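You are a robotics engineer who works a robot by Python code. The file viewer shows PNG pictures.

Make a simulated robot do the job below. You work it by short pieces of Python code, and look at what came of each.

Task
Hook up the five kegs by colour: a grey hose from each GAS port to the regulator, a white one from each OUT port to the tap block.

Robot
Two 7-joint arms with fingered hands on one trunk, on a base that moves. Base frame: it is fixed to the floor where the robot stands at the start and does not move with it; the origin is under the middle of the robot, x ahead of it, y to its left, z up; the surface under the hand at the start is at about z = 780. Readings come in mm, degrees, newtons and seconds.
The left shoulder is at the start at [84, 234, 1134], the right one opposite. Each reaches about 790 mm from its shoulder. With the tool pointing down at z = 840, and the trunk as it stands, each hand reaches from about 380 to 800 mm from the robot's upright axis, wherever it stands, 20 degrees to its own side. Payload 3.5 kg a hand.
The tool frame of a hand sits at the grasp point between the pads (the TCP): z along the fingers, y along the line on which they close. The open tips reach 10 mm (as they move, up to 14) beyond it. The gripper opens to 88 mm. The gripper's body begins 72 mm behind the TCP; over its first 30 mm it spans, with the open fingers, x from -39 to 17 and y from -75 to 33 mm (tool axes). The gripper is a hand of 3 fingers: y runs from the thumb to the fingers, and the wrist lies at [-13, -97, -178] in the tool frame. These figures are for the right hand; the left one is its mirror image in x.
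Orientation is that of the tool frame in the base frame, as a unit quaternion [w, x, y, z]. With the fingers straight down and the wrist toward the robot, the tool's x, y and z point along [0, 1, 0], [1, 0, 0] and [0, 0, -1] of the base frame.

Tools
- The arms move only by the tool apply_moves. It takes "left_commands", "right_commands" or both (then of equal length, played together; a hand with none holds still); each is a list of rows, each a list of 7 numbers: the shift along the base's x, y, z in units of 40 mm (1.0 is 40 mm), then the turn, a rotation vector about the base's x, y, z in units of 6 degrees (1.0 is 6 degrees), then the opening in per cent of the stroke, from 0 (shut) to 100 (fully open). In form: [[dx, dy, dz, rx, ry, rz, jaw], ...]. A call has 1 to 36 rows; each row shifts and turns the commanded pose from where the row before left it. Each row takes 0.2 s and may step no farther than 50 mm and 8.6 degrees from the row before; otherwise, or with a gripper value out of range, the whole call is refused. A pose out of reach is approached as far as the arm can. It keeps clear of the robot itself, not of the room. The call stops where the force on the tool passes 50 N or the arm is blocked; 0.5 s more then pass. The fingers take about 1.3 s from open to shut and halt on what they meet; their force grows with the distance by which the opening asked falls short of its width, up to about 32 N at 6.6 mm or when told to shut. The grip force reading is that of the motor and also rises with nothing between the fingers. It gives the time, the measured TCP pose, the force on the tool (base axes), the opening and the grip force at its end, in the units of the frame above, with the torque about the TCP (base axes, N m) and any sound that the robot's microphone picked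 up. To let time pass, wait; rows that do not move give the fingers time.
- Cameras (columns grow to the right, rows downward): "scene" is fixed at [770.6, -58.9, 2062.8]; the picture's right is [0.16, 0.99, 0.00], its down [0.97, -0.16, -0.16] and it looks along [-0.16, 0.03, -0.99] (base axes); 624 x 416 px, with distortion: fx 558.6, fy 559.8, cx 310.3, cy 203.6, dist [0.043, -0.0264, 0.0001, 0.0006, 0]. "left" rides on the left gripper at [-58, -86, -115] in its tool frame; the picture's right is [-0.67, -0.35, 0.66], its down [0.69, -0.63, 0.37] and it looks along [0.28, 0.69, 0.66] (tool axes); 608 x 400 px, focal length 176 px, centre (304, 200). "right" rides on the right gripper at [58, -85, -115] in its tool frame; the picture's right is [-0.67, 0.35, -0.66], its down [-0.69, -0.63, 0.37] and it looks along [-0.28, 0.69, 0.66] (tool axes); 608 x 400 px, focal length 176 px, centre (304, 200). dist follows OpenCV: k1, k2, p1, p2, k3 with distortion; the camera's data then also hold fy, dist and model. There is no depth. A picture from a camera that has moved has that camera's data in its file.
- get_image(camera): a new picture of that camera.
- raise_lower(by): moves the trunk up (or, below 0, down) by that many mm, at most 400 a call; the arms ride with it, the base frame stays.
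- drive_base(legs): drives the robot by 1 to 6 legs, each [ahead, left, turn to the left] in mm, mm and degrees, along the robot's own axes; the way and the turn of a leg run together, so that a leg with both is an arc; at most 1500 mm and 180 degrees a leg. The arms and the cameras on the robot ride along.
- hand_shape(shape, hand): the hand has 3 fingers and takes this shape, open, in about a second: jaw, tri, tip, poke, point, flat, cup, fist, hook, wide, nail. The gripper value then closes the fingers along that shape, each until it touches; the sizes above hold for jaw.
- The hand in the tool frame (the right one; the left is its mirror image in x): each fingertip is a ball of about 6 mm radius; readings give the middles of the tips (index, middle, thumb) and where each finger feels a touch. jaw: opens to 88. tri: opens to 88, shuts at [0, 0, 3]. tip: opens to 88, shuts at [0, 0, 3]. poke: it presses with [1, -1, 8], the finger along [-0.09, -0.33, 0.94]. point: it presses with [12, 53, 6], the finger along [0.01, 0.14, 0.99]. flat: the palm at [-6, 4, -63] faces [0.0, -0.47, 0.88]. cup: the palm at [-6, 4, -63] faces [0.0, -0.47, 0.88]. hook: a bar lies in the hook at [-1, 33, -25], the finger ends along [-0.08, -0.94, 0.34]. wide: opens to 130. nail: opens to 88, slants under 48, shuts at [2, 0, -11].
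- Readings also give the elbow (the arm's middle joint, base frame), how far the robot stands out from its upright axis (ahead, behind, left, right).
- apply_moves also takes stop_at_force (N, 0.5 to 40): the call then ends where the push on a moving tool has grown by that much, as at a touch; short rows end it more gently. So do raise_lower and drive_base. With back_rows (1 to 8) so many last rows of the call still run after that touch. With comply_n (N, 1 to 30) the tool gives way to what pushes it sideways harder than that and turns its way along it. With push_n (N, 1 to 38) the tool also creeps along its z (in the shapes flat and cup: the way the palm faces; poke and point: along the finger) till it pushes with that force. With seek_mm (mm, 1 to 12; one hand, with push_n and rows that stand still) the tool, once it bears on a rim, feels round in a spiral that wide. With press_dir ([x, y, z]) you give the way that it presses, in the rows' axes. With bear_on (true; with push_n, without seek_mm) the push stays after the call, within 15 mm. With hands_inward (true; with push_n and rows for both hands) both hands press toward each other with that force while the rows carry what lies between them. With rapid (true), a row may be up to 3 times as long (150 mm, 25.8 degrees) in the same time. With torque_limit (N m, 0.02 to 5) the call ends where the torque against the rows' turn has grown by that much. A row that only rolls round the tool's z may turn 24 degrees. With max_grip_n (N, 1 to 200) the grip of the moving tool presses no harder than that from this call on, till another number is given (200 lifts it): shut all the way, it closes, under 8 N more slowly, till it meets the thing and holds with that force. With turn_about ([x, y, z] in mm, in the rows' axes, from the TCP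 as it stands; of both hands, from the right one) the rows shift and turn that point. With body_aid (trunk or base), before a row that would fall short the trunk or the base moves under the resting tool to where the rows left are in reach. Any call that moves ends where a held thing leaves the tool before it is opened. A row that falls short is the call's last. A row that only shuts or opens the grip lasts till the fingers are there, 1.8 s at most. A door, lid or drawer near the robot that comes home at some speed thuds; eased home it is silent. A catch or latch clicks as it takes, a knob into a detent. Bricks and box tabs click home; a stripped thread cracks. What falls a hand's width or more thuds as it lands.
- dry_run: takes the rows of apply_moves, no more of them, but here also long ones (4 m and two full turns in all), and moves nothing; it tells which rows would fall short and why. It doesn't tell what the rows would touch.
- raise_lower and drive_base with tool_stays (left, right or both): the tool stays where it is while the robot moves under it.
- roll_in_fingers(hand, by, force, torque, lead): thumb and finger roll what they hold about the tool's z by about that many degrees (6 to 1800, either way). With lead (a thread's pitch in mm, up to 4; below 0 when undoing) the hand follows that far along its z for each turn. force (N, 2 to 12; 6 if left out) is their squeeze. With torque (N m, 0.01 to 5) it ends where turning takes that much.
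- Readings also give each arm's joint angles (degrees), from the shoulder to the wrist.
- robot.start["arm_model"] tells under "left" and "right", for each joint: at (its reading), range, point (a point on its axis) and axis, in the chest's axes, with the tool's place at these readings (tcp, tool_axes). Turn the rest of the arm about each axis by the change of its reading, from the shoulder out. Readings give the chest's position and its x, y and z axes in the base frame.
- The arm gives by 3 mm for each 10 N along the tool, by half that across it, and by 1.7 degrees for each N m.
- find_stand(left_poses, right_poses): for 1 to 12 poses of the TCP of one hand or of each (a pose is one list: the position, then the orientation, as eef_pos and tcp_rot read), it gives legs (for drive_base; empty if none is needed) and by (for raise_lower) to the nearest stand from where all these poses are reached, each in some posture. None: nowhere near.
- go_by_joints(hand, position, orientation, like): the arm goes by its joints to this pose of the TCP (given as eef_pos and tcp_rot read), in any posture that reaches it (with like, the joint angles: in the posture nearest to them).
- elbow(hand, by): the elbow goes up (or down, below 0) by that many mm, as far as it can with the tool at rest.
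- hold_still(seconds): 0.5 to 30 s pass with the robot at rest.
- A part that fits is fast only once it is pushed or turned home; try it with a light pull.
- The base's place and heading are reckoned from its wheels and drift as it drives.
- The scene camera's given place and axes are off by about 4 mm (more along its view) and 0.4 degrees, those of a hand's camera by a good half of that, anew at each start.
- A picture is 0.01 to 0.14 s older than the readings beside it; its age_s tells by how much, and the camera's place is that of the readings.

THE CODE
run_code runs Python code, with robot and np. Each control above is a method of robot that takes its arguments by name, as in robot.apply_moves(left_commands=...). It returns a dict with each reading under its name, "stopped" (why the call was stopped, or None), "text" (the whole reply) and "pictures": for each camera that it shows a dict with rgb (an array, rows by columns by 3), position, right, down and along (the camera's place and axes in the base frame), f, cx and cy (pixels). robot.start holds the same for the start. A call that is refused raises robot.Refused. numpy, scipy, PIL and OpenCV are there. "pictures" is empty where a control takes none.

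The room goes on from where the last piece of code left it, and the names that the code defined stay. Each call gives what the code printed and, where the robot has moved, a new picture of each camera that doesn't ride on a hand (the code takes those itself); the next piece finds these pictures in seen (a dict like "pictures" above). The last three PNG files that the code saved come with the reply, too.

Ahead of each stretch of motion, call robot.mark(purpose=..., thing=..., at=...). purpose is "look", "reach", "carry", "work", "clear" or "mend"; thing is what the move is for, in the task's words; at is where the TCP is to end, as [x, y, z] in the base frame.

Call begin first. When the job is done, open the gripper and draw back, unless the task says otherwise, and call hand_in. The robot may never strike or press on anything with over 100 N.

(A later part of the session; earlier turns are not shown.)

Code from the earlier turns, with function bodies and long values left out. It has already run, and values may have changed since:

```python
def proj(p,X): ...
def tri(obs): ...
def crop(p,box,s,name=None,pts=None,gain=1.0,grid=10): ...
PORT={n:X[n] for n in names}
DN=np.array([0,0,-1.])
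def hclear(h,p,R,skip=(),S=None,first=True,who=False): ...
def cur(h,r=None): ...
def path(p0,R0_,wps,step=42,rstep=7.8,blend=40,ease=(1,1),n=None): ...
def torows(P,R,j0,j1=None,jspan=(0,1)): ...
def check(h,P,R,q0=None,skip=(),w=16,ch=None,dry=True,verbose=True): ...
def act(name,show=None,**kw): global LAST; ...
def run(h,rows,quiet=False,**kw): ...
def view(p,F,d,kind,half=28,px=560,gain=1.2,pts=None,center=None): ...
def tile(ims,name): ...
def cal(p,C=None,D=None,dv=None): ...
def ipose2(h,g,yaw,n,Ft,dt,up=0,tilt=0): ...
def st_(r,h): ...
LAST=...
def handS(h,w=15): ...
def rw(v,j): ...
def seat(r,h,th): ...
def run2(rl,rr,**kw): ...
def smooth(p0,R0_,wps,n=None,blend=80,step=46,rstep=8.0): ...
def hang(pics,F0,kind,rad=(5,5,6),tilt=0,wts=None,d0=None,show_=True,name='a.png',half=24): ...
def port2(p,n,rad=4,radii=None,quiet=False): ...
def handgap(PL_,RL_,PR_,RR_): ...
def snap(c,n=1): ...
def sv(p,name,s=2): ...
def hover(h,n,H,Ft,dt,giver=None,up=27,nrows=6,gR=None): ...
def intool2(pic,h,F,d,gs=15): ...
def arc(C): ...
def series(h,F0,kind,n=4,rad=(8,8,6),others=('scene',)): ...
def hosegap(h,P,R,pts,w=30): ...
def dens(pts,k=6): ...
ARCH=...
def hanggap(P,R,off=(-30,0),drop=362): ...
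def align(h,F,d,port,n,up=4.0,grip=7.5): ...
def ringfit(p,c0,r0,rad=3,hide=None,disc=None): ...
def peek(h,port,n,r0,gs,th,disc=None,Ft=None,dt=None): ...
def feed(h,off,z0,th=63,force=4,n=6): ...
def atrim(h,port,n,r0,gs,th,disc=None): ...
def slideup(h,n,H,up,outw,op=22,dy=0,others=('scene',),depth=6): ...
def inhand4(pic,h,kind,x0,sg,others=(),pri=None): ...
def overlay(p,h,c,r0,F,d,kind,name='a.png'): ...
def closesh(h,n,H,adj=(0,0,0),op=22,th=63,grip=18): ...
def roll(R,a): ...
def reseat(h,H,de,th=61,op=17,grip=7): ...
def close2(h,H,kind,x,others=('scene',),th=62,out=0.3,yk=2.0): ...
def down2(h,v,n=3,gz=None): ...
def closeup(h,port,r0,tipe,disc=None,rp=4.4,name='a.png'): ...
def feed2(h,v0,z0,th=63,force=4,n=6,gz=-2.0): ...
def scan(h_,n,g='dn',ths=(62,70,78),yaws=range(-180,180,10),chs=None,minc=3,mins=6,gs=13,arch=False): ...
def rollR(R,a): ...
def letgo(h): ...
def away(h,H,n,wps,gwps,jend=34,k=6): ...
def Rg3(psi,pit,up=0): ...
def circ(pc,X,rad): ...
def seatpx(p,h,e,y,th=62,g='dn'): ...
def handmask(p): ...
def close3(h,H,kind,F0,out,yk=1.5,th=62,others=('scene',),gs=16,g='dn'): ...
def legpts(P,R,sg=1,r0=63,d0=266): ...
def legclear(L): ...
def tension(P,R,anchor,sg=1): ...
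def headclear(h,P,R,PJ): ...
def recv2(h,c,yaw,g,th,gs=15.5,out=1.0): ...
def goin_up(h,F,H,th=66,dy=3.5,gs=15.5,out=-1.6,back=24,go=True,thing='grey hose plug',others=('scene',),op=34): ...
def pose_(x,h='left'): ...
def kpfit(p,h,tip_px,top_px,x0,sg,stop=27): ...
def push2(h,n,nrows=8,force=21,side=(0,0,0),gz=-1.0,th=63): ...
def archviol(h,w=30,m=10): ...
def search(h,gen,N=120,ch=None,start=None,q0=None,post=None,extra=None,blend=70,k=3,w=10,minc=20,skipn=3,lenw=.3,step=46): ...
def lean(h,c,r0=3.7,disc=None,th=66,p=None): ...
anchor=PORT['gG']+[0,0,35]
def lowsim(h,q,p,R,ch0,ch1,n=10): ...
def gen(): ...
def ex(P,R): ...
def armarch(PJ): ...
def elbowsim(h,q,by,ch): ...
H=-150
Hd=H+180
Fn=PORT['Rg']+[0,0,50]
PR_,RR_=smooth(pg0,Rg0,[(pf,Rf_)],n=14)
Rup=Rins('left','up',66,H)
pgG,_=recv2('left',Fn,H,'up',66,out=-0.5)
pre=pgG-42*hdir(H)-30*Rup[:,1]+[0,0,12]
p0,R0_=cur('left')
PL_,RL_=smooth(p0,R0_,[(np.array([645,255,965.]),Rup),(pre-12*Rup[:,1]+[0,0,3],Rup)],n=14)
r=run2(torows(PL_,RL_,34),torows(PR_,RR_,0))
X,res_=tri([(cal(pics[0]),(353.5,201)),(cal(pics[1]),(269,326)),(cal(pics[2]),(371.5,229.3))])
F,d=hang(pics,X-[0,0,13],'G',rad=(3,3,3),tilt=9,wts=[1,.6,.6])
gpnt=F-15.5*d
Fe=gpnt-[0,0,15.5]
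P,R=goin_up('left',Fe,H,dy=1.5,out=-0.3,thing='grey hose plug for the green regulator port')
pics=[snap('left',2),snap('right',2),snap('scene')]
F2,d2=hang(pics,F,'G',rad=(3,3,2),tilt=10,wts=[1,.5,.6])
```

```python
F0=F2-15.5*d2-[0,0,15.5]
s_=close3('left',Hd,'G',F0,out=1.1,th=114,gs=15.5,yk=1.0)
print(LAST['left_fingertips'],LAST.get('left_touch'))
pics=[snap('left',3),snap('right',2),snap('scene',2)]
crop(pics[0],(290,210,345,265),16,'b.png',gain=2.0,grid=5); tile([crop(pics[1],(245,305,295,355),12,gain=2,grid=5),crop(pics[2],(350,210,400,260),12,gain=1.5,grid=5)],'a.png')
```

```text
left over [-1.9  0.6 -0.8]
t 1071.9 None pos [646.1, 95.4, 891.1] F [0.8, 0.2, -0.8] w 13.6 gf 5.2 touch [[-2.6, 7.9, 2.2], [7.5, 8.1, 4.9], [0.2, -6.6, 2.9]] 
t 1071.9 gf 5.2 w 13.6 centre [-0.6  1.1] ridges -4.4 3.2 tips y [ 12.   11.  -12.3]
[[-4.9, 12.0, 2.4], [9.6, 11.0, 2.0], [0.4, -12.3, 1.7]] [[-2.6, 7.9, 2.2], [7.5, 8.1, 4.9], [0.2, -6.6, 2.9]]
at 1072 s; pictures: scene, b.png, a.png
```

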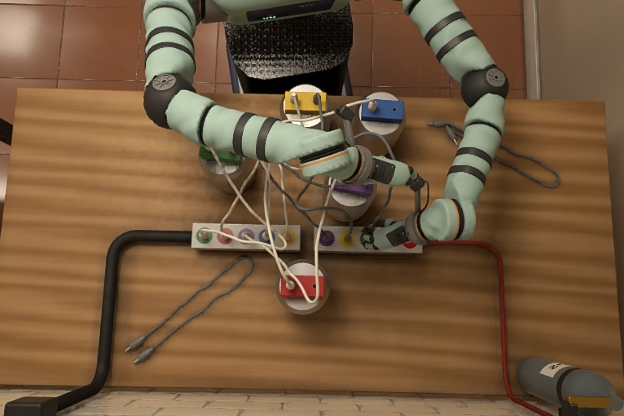

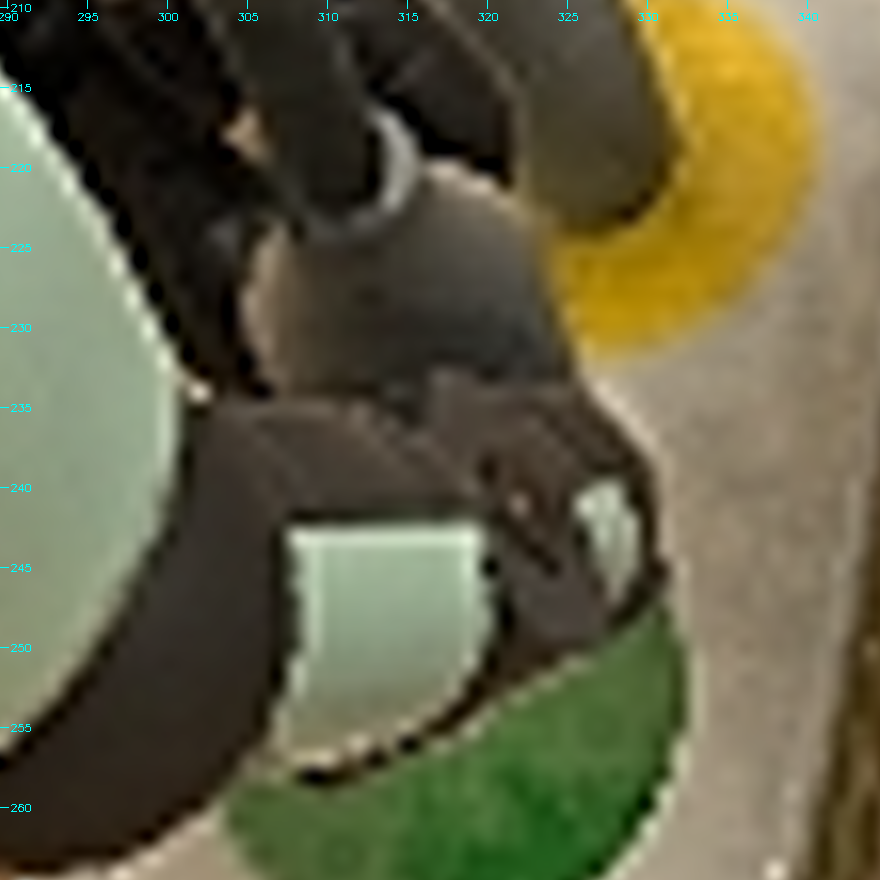

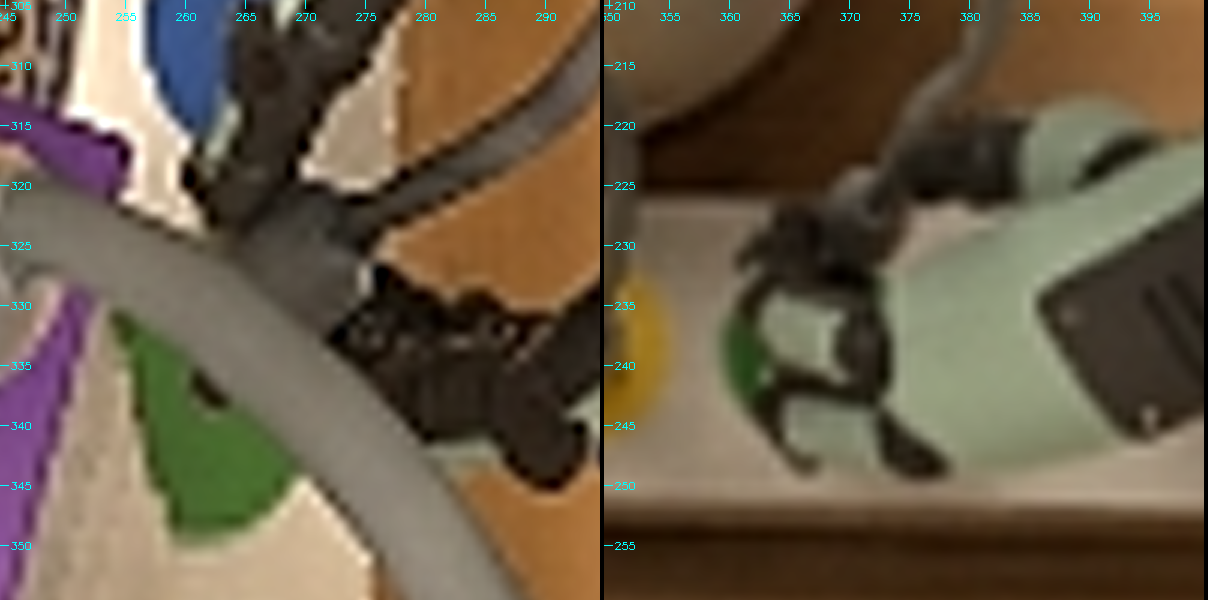

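```python
F,d,Ft,dt=inhand4(pics[0],'left','G',[15.5,1.8,1.1,114,6],[1.3,.7,.6,5,6],others=pics[1:]); tile([view(p,F,d,'G',gain=1.8) for p in pics],'a.png')
Fti,dti=pose_([15.5,1.8,0.8,114,-5]); p1,R1=ipose2('left','dn',Hd,'Rg',Fti,dti,up=23.5); p0,R0_=cur('left'); pg0,Rg0=cur('right')
dg=np.array([30,-24,-11.]); print(p1-p0,pg0+dg,tension((pg0+dg)[None],Rg0[None],anchor,-1))
for dz in (0,-22):
    q=pg0+dg+[0,0,dz]; print(hclear('right',q,Rg0,S=handS('right',2),who=True),{k:int(hosegap('right',[q],[Rg0],v,2)[0]) for k,v in ARCH.items()},handgap((p1+[0,0,dz])[None],R1[None],q[None],Rg0[None]))
P,R=path(pg0,Rg0,[(pg0+dg,Rg0),(pg0+dg-[0,0,25],Rg0)],n=8); check('right',P,R,w=2);
```

```text
in hand: along 14.7 out 0.7 y 0.9 theta 112.9 side 10.2 score 0.441 | tip [648.5  89.6 859. ] tilt 10.3
[ 15.6  -4.9 -19.1] [ 609.3  110.  1071.9] [334.3]
(53.2, 'plugpG', [0.0, -6.0, 3.0]) {'W1': 102, 'W5': 56, 'G5': 39, 'W3': 147, 'W4': 174, 'G2': 49} [68.7]
(39.1, 'plugpG', [1.0, -9.0, -4.0]) {'W1': 87, 'W5': 34, 'G5': 28, 'W3': 128, 'W4': 158, 'G2': 30} [68.7]
rows 8 hand clear (37.2, 'plugpG', [2.0, -16.0, -16.0]) at 8 | sim err 0 margin 22 arm clear 57@7 minJ6 62 end [129.  38. -78.  66. 140. -62.  15.] elbow [ 417. -250. 1128.]
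  dry: every row is in reach
at 1072 s; pictures: scene, a.png
```

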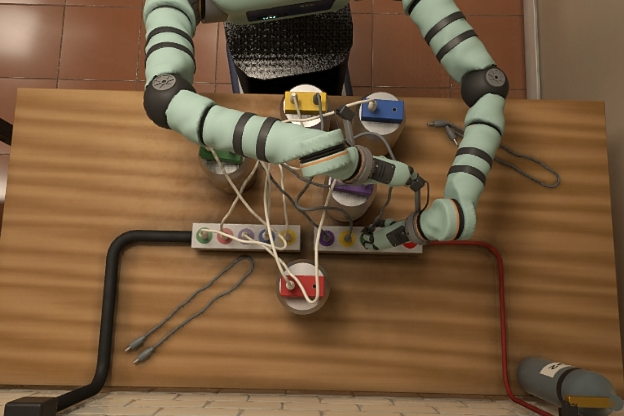

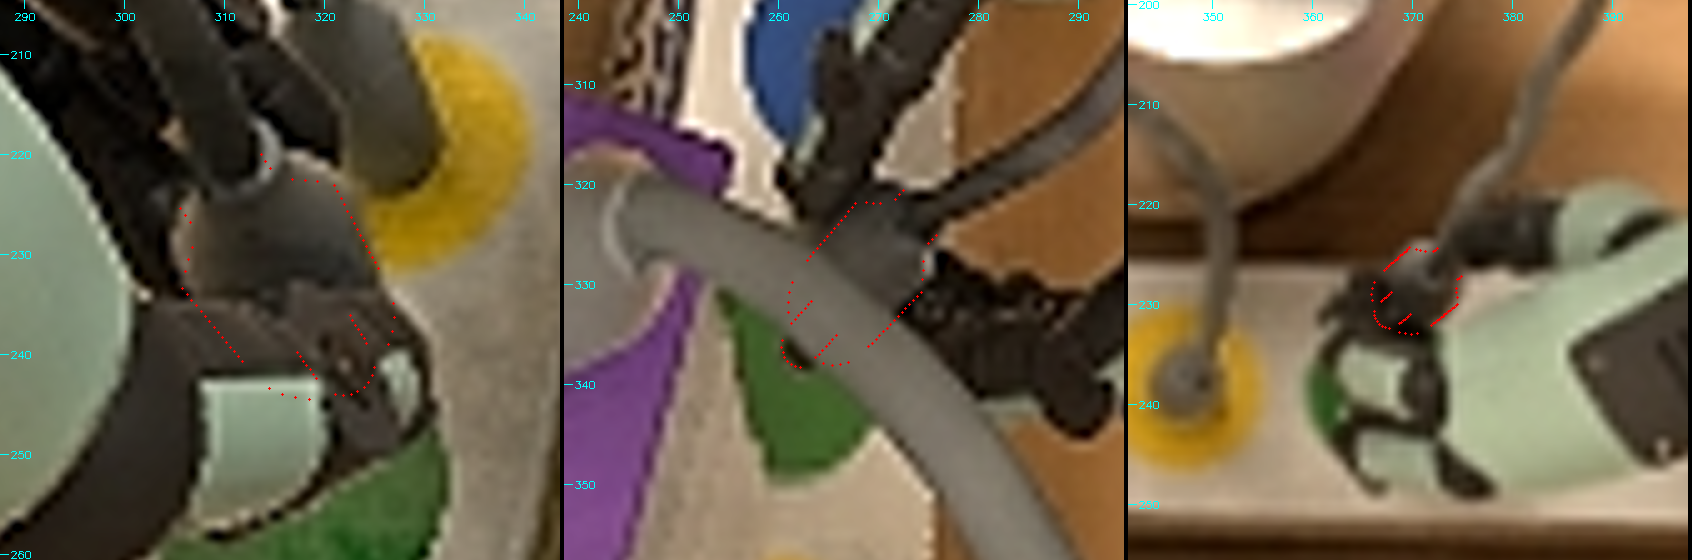

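```python
r=hover('left','Rg',Hd,Fti,dti,giver=np.array([39,-32,-9.5]),up=23.5,nrows=7); s_=seat(r,'left',114); print(r['right_force'],r['right_elbow'])
pics=[snap('left',3),snap('right',2),snap('scene',2)]
crop(pics[0],(290,210,345,265),16,'b.png',gain=2.0,grid=5)
c=PORT['Rg']; u,v=proj(cal(pics[1]),c+[0,0,20]).astype(int); tile([crop(pics[1],(u-25,v-25,u+25,v+25),12,gain=2,grid=5),crop(pics[2],(350,210,400,260),12,gain=1.5,grid=5)],'a.png')
```

```text
t 1073.9 None pos [660.7, 89.7, 871.5] F [-0.3, -0.5, -0.2] w 11.8 gf 5.4 touch [[-3.0, 7.4, 1.9], [6.1, 7.6, 5.6], [0.1, -7.2, 1.5]] 
t 1073.9 gf 5.4 w 11.8 centre [-0.3  0.9] ridges -3.1 3.6 tips y [ 11.2  11.6 -11. ]
[0.1, -0.6, -1.0] [406.7, -241.2, 1137.0]
at 1074 s; pictures: scene, b.png, a.png
```

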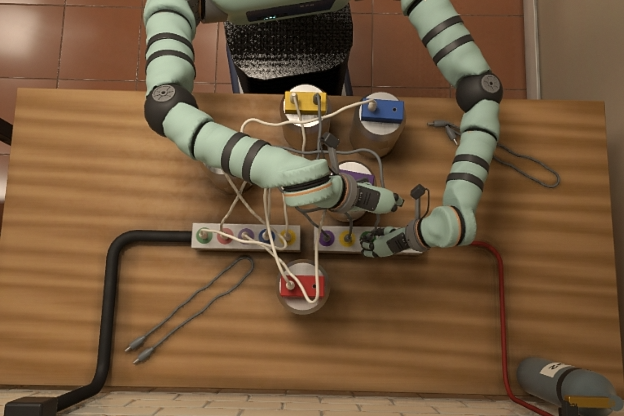

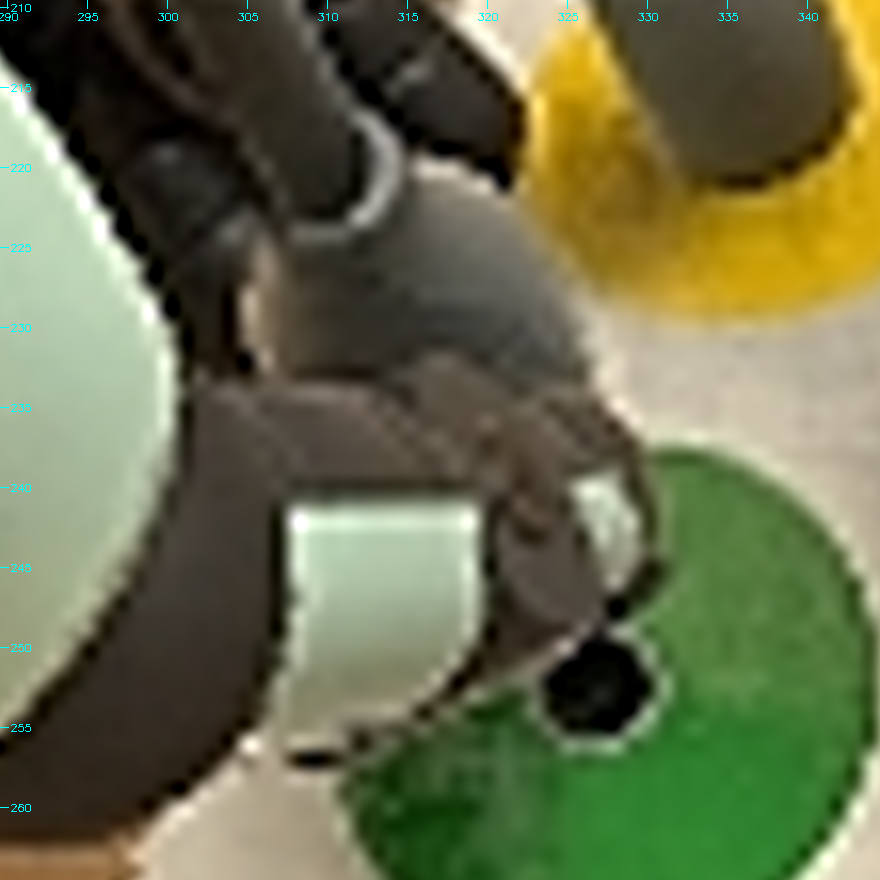

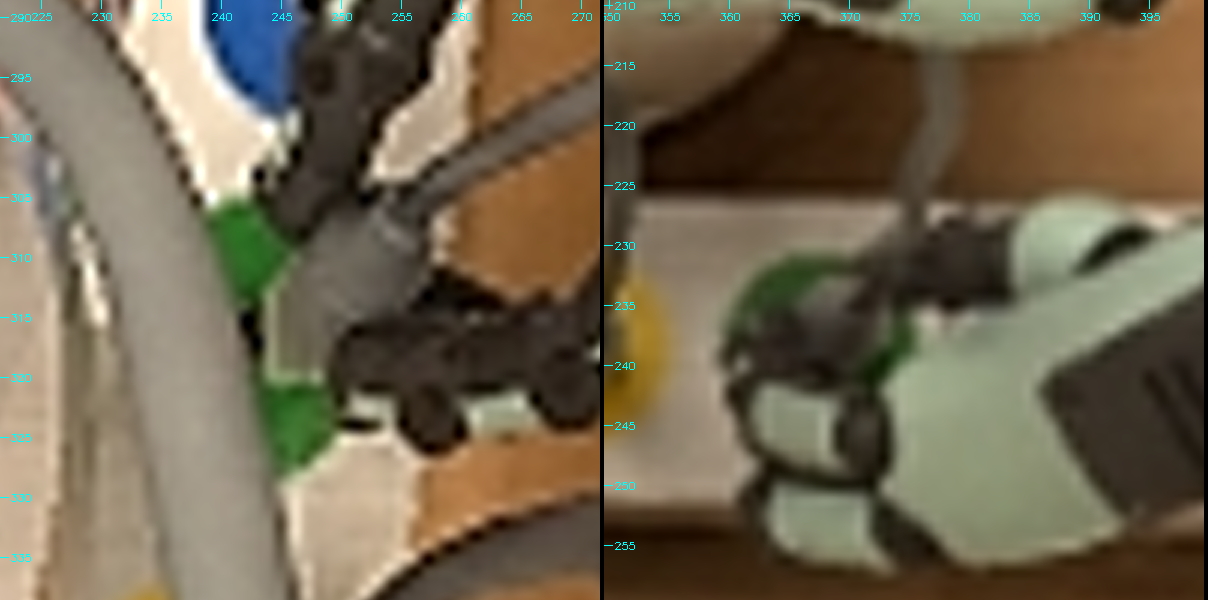

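```python
r=run('left',[rw([0,0,0],21),rw([0,0,0],21),rw([0,0,0],21)],quiet=True); st_(r,'left')
pics=[snap('left',3),snap('right',2),snap('scene',2)]
F2,d2=hang(pics,PORT['Rg']+[0,0,23.5],'G',rad=(4,4,3),tilt=10,wts=[1,.6,.5]); intool2(pics[0],'left',F2,d2)
tile([view(p,F2,d2,'G',gain=1.8) for p in pics],'a.png'); crop(pics[0],(290,210,345,265),16,'b.png',gain=2.0,grid=5);
```

```text
t 1075.2 None pos [660.8, 89.8, 871.3] F [-1.0, -0.1, -0.5] w 17.9 gf 0.1 touch None 
front [662.5  90.  860.8] d [0.01, 0.1, -0.99] scores [0.29, 0.38, 0.23]
plug in tool: along 8.1 out 1.8 y 2.0 theta 117.3
at 1075 s; pictures: scene, a.png, b.png
```

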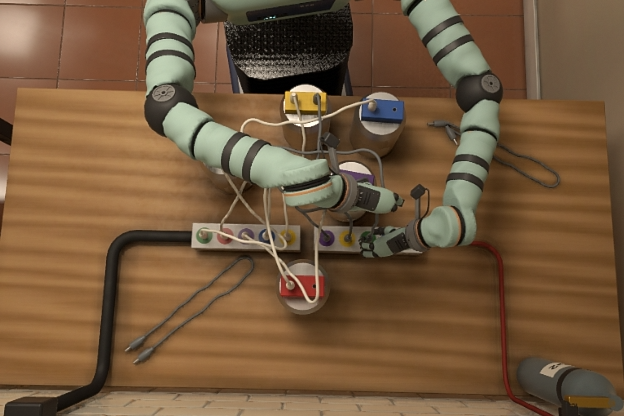

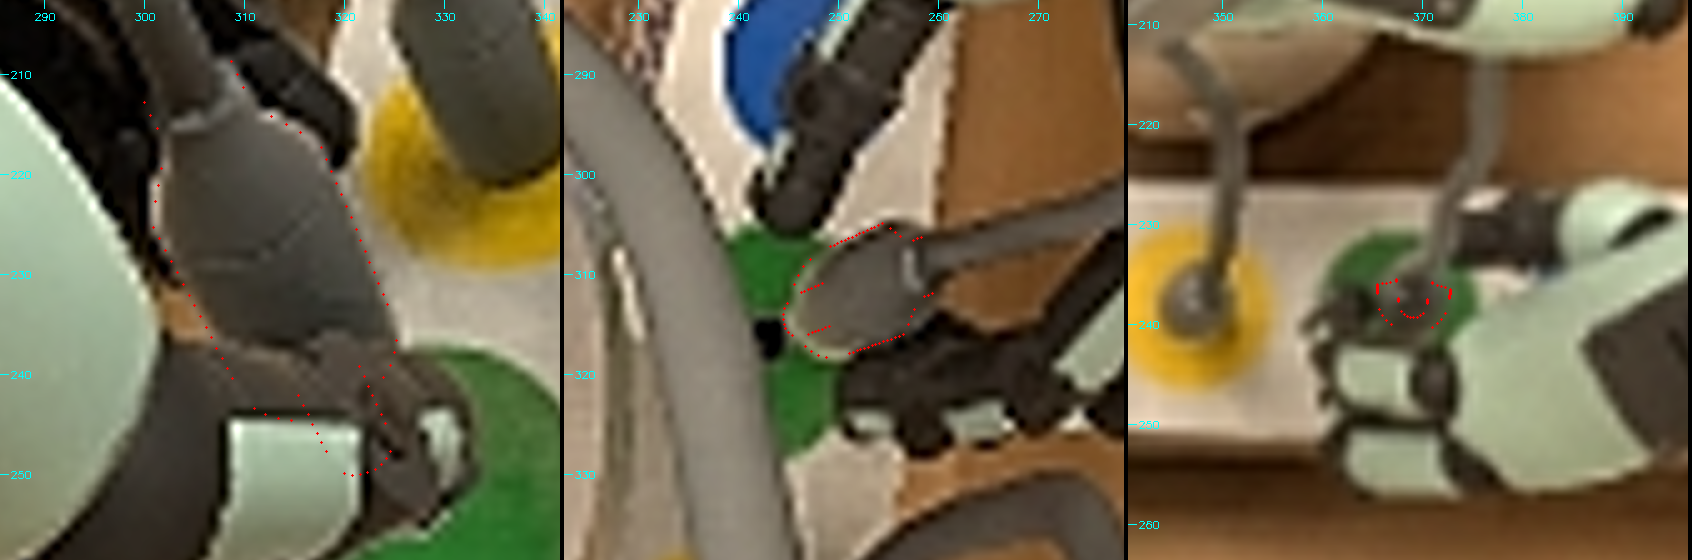

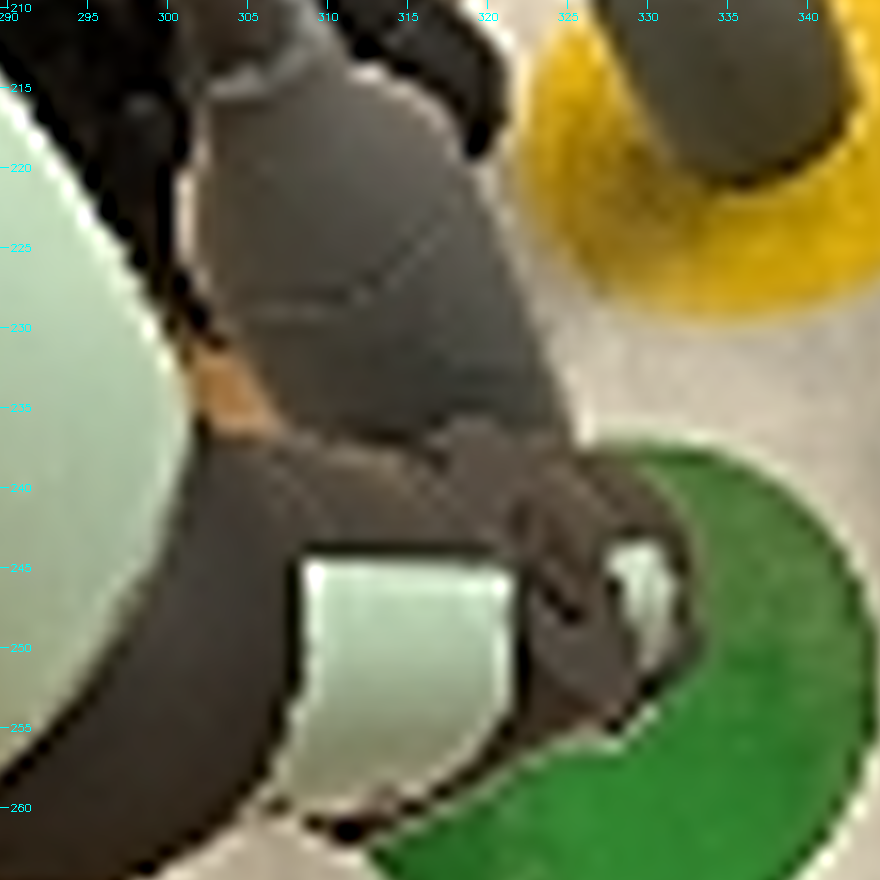

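```python
r=run('right',[rw([0,0,-2.5],0)]*3,quiet=True)
pics=[snap('left',3),snap('right',2),snap('scene',2)]
F2,d2=hang(pics,PORT['Rg']+[0,0,23.5],'G',rad=(4,4,4),tilt=10,wts=[1,.6,.5]); x_=intool2(pics[0],'left',F2,d2)
tile([view(p,F2,d2,'G',gain=1.8) for p in pics],'a.png')
```

```text
front [665.6  84.7 852.8] d [0.15, -0.17, -0.97] scores [0.3, 0.15, 0.28]
plug in tool: along 17.2 out 1.6 y 2.8 theta 116.7
at 1076 s; pictures: scene, a.png
```

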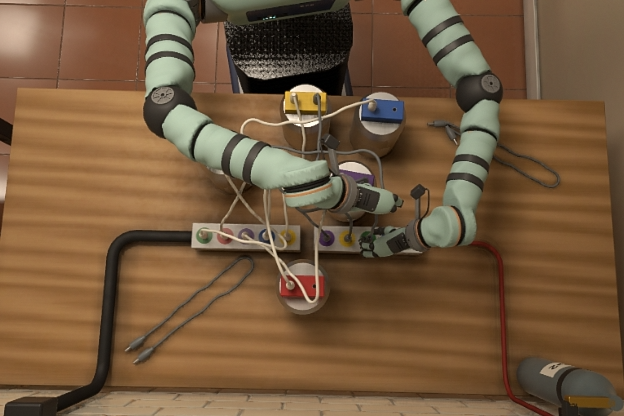

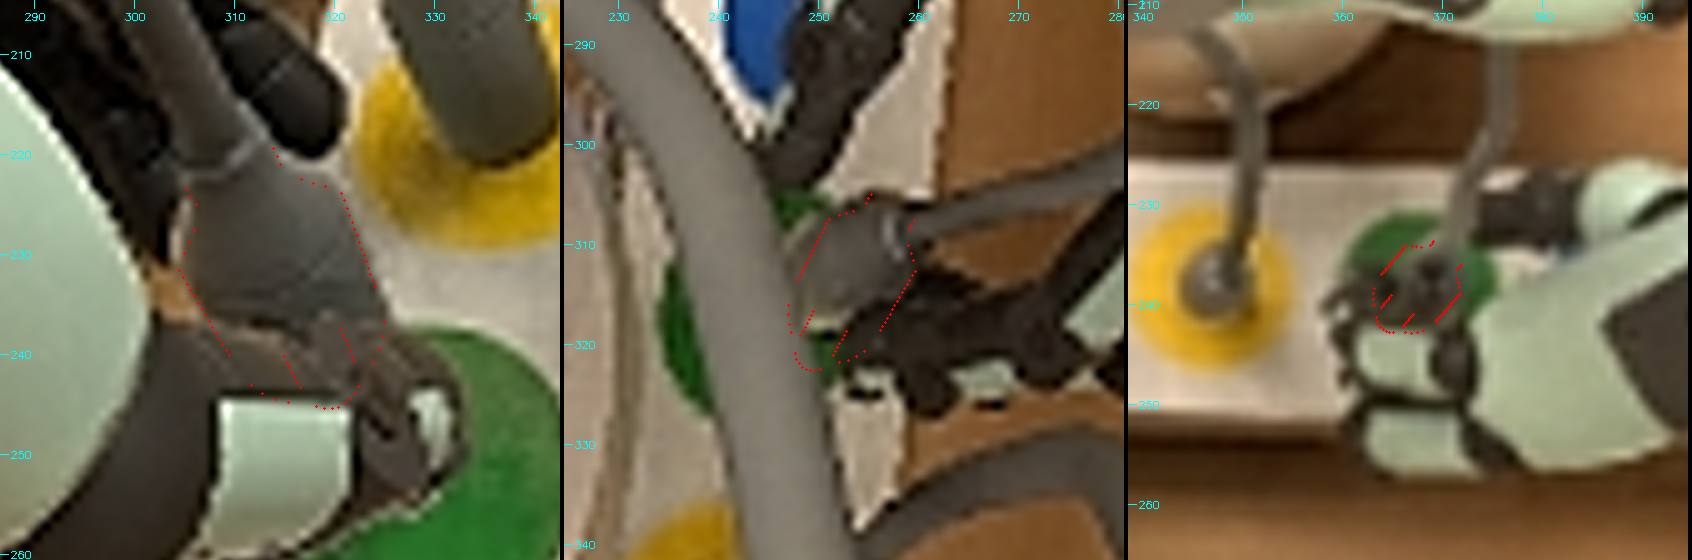

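```python
r=run('left',[rw([0,0,0],0)],quiet=True,max_grip_n=7); st_(r,'left'); s_=seat(r,'left',114)
pics=[snap('left',4),snap('right',2),snap('scene',2)]
crop(pics[0],(290,210,345,265),16,'b.png',gain=2.0,grid=5); crop(pics[0],(310,238,340,262),32,'a.png',gain=2.2,grid=2);
```

```text
t 1077.4 None pos [660.8, 89.8, 871.3] F [0.4, -0.5, -0.4] w 8.2 gf 4.9 touch [[-2.7, 5.4, 1.3], [7.6, 5.9, 4.3], [1.1, -7.7, 2.7]] 
t 1077.4 gf 4.9 w 8.2 centre [-0.7 -0.5] ridges -3.7 4.2 tips y [  9.7   9.2 -13. ]
at 1077 s; pictures: scene, b.png, a.png
```

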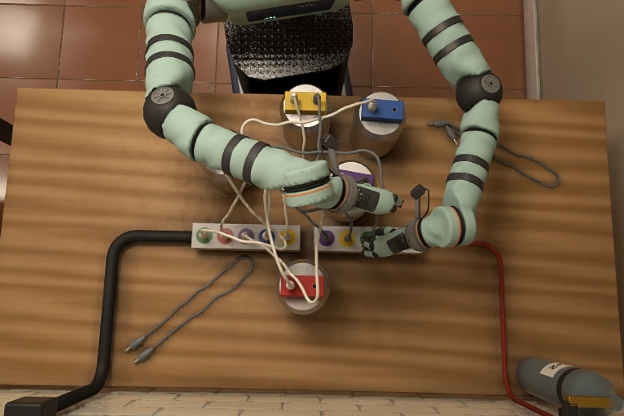

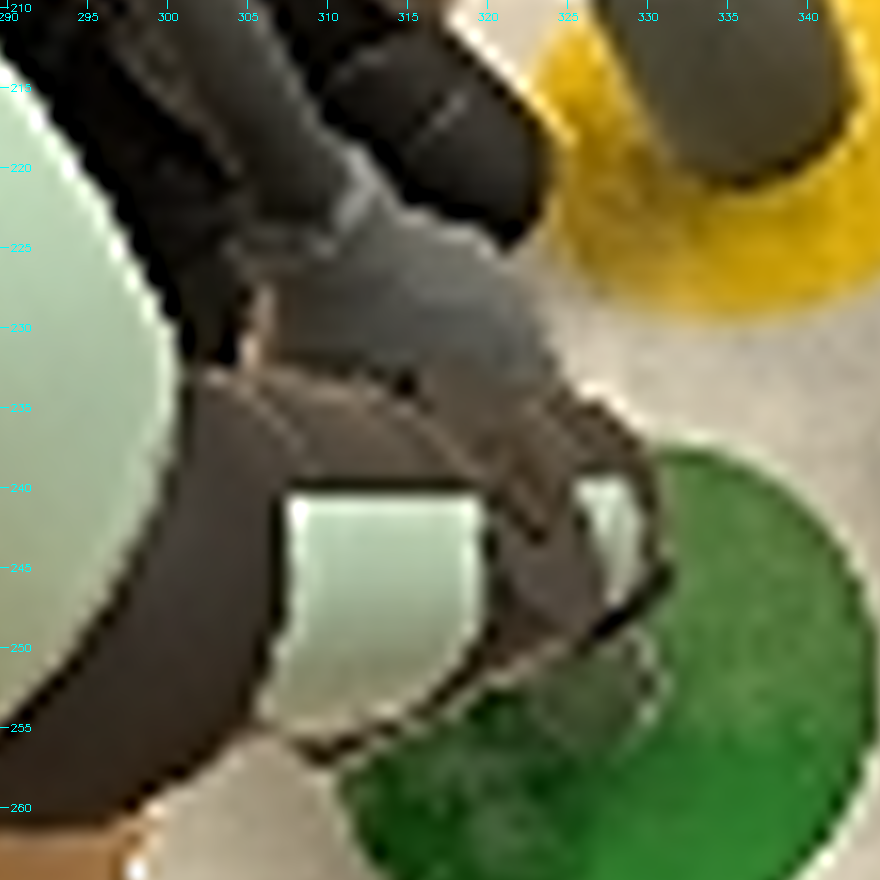

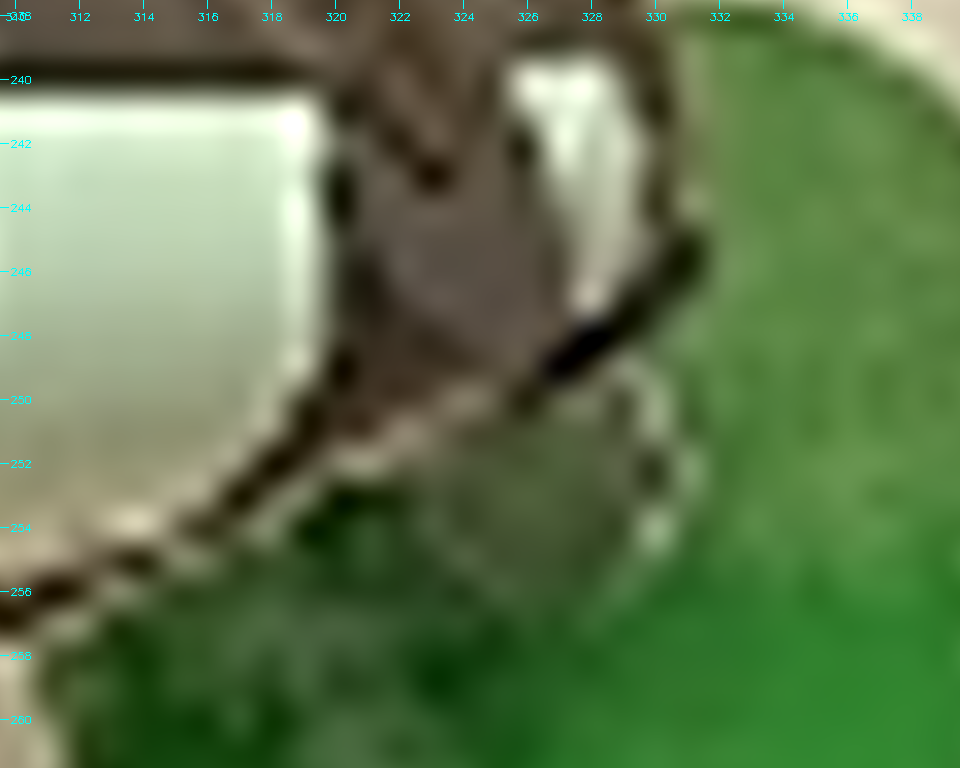

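```python
p=pics[0]; F,d,Ft,dt=kpfit(p,'left',[326.4,253.6],[311.0,226.8],[15.8,1.9,-0.3,112,-10],[1.2,.7,.6,6,6])
tile([view(q,F,d,'G',half=24,gain=1.8) for q in pics],'a.png'); c,s=ringfit(p,PORT['Rg'],3.7,disc=17.8,rad=1.5); print(c,s,np.ravel(proj(cal(p),c)))
```

```text
x [ 17.4   2.   -0.8 114.1 -10. ] res [ 0.  -0.2 -0.3 -0.7  1.3  0.1 -0.8  0.3 -0. ] tip [660.2  93.5 836. ] tilt 5.5 [-0.   0.1 -1. ]
[661.3  89.9 830.3] 0.3469908236342867 [327.1 252.8]
at 1077 s; pictures: a.png
```

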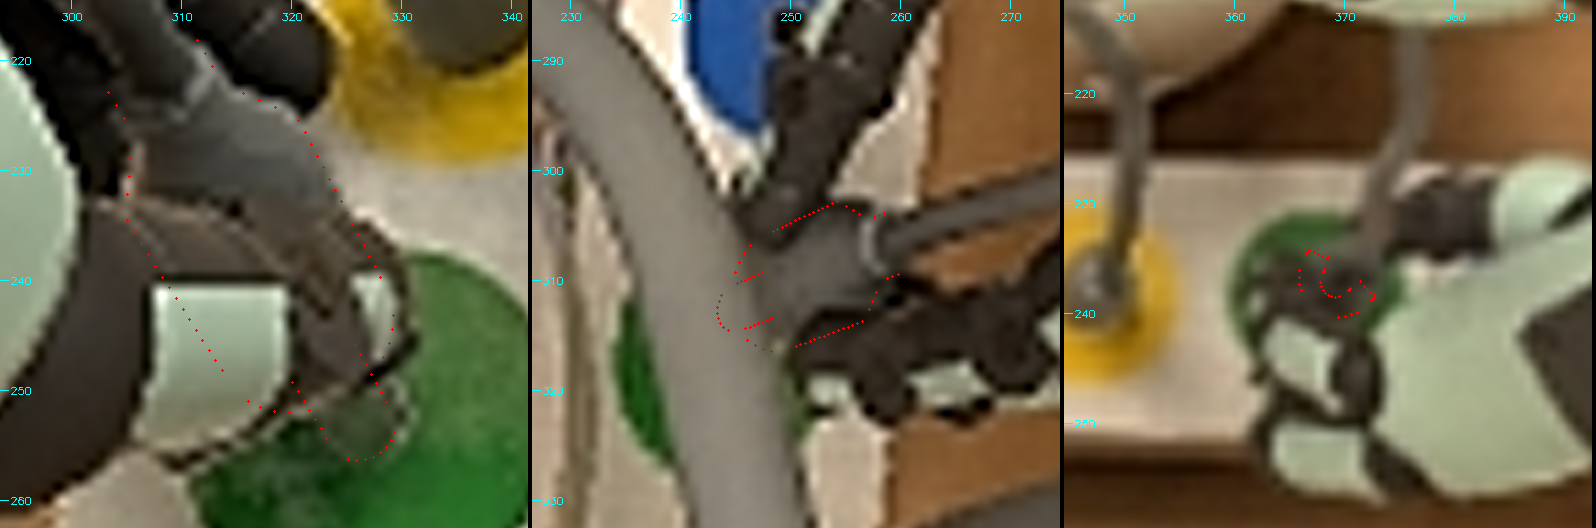

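```python
PORT['Rg']=np.array([661.6,89.9,830.3])
r=hover('left','Rg',Hd,Ft,dt,giver=np.array([0,0,-4.0]),up=17.3,nrows=4); seat(r,'left',114)
p0,R0_=cur('left'); p,c=closeup('left',c,3.7,p0+R0_@(Ft+15.5*dt),disc=17.8,rp=3.0); crop(p,(310,240,340,264),32,'b.png',gain=2.4,grid=2);
```

```text
t 1078.7 None pos [662.0, 91.7, 868.7] F [-0.1, 0.0, 0.4] w 6.4 gf 5.1 touch [[-3.1, 5.6, 2.2], [7.0, 6.4, 4.1], [1.1, -6.8, 3.2]] 
t 1078.7 gf 5.1 w 6.4 centre [-0.7  0.2] ridges -3.9 4.0 tips y [  9.7   9.2 -11.2]
port [662.5  90.5 830.3] tip est - port [0.1 1.8 2.7] hole px [327.3 254. ] tip px [326.2 254.2] above hole px [326.4 252.6] J [[-0.97, -0.1, -0.31], [0.04, 0.91, -0.54]]
at 1079 s; pictures: scene, a.png, b.png
```

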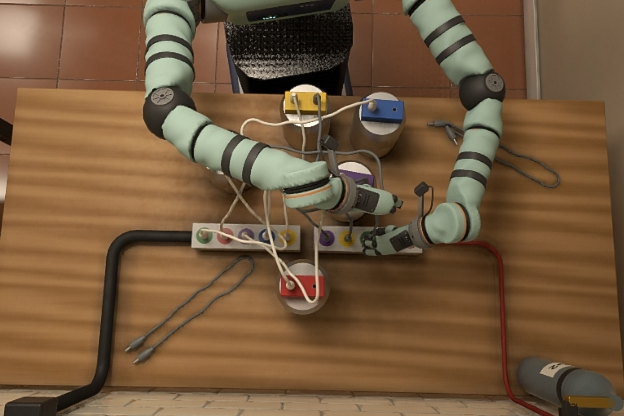

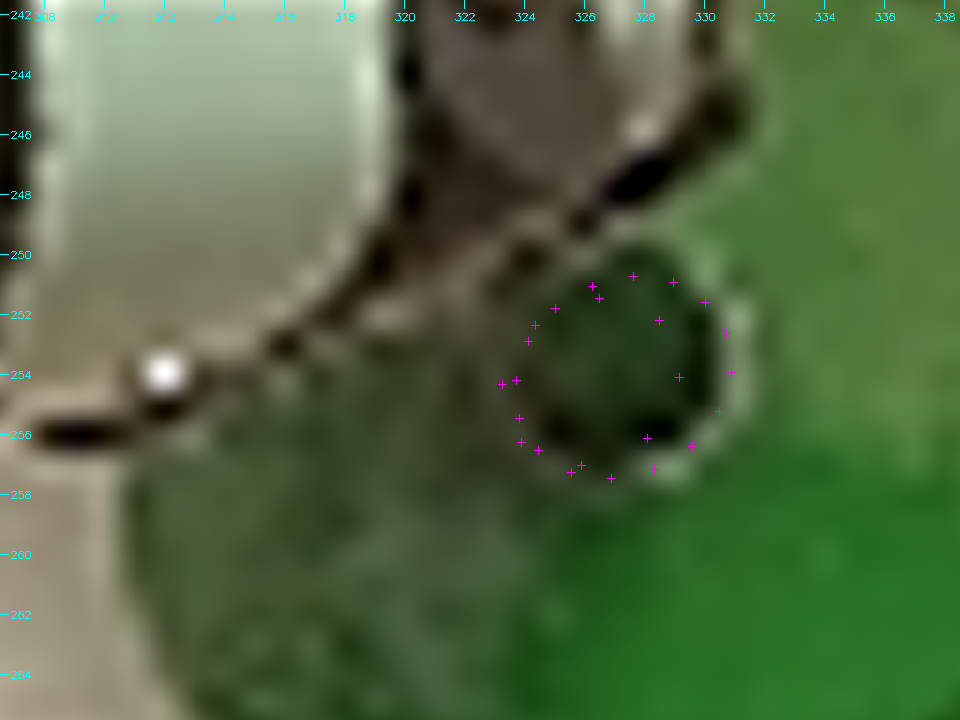

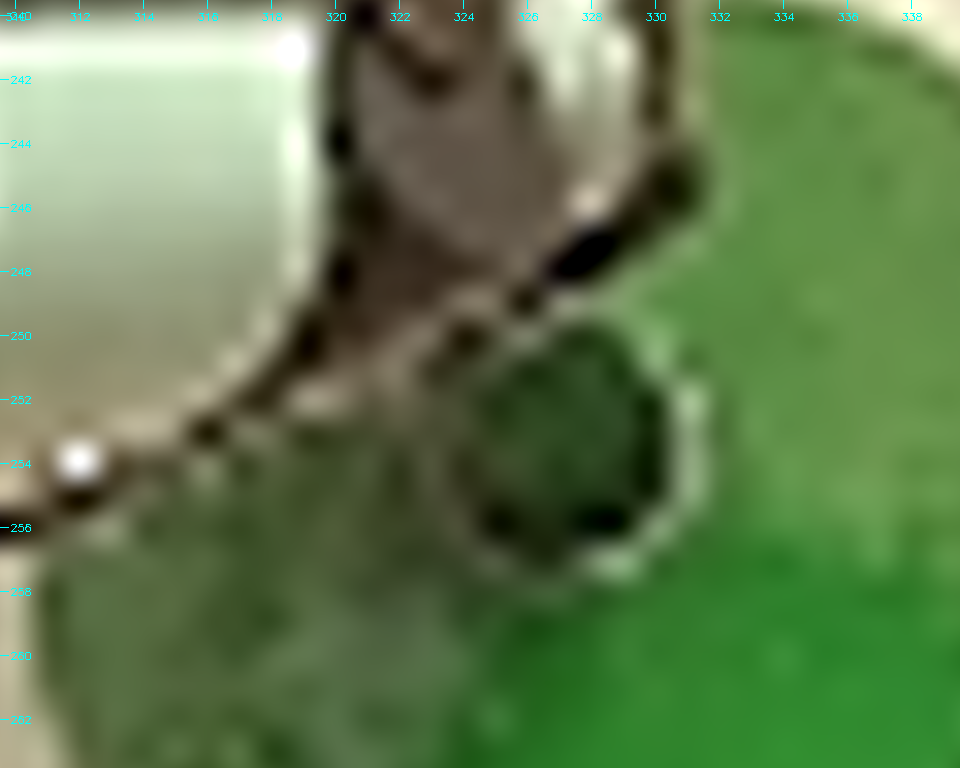

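```python
robot.mark(purpose='work',thing='feed the grey plug into the green regulator port',at=[float(v) for v in cur('left')[0]-[0,0,10]])
z0=cur('left')[0][2]-2.7
dep,p=feed2('left',(0.4,-0.8),z0,th=114,n=7,gz=-2.0,force=4.5); crop(p,(310,236,340,260),32,'b.png',gain=2.4,grid=2); print(LAST['right_eef_pos'],LAST['right_elbow'])
```

```text
t 1080.3 stopped in row 5 (left hand): the force on the tool changed by as much as was asked; the commanded pose now lies on the row's line, as far along as the tool got pos [662.1, 88.9, 863.0] F [-0.8, 1.3, 2.3] w 6.5 gf 6.7 touch [[-4.1, 6.1, 1.5], [8.5, 5.7, 3.0], [0.4, -8.0, 2.7]] 
depth 3.0
t 1080.3 gf 6.7 w 6.5 centre [-1.  -0.1] ridges -3.8 3.7 tips y [  8.5   9.2 -11.2]
[620.3, 103.2, 1055.3] [411.6, -247.4, 1127.4]
at 1080 s; pictures: scene, a.png, b.png
```

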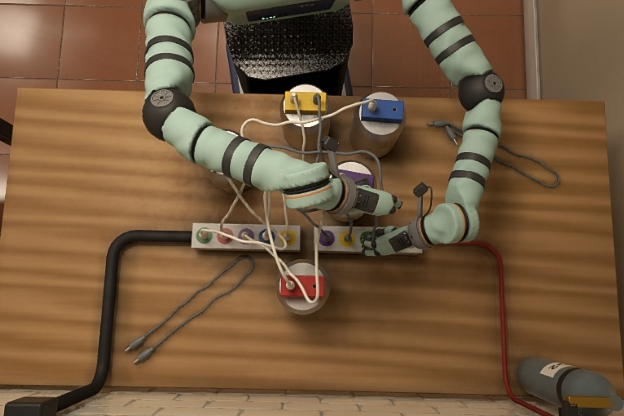

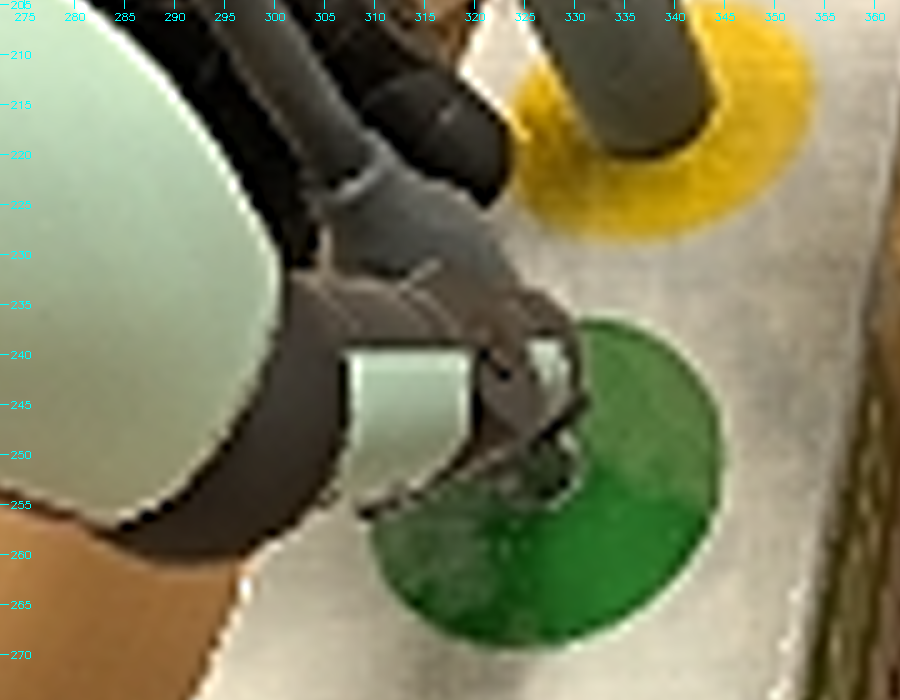

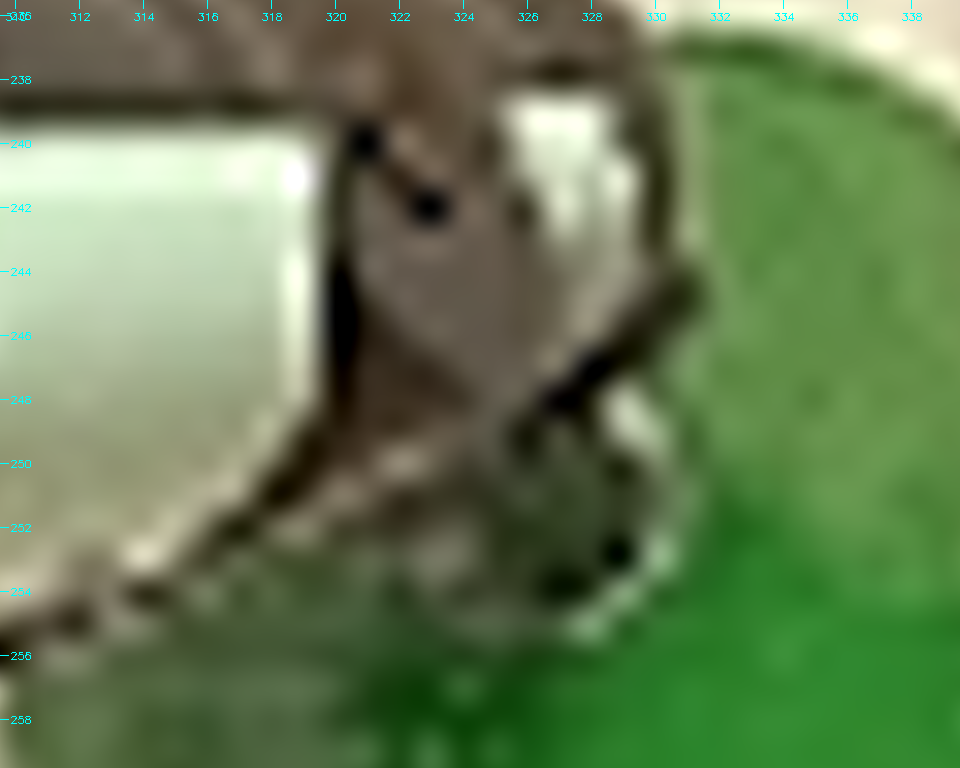

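```python
p,c2,g_,d_=lean('left',c,disc=17.8,th=114,p=snap('left',6)); pc=cal(p); a_=np.arange(16)*np.pi/8
print(np.ravel(proj(pc,c2))); crop(p,(316,242,336,260),48,'a.png',gain=3.0,grid=2,pts=proj(pc,c2+3.7*np.c_[np.cos(a_),np.sin(a_),0*a_]));
```

```text
t 1080.3 gf 6.7 w 6.5 centre [-1.  -0.1] ridges -3.8 3.7 tips y [  8.5   9.2 -11.2]
port [662.2  89.3 830.3] grip rel port [ 1.3  0.  30.6]
[326.6 251.8]
at 1080 s; pictures: a.png
```

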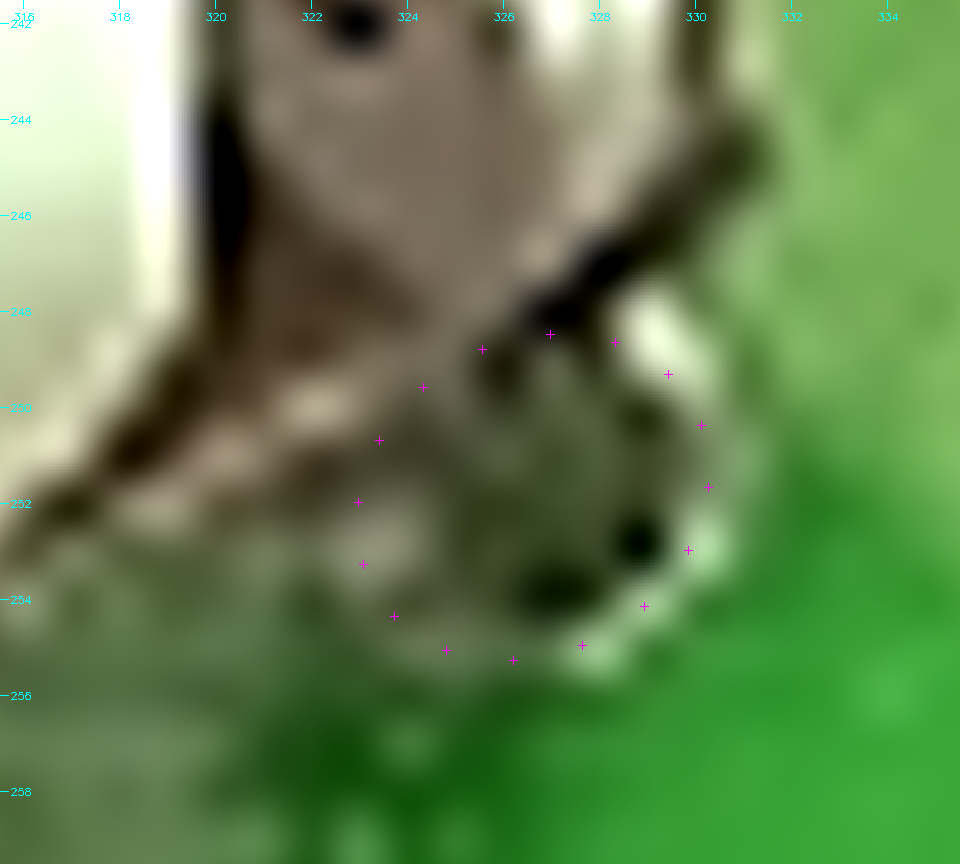

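```python
a=[rw([-0.9,0.2,0.1],0),rw([-0.3,0,-1.2],0),rw([-0.2,0,-2],0),rw([0,0,-2],0),rw([0,0,-2],0)]; g=[rw([0,0,-0.5],0)]*5
z1=cur('left')[0][2]; r=run2(a,g,stop_at_force=4); st_(r,'left'); print('went',z1-r['left_eef_pos'][2],r['right_eef_pos'])
p,c2,g_,d_=lean('left',c,disc=17.8,th=114,p=snap('left',5)); crop(p,(310,236,340,260),32,'a.png',gain=2.6,grid=2); crop(p,(273,195,363,275),10,'b.png',gain=2.0,grid=5);
```

```text
t 1081.7 stopped in row 5 (left hand): the force on the tool changed by as much as was asked; the commanded pose now lies on the row's line, as far along as the tool got pos [661.8, 90.2, 861.8] F [-0.1, 1.4, 0.1] w 7.0 gf 7.2 touch [[-2.4, 4.1, 2.1], [7.8, 5.9, 2.8], [1.3, -7.5, 2.7]] 
went 1.2000000000000455 [619.2, 102.9, 1055.0]
t 1081.7 gf 7.2 w 7.0 centre [-2.  -0.6] ridges -3.0 3.6 tips y [  8.5   9.  -11.2]
port [662.9  89.9 830.3] grip rel port [ 0.4  1.4 29.1]
at 1082 s; pictures: scene, a.png, b.png
```

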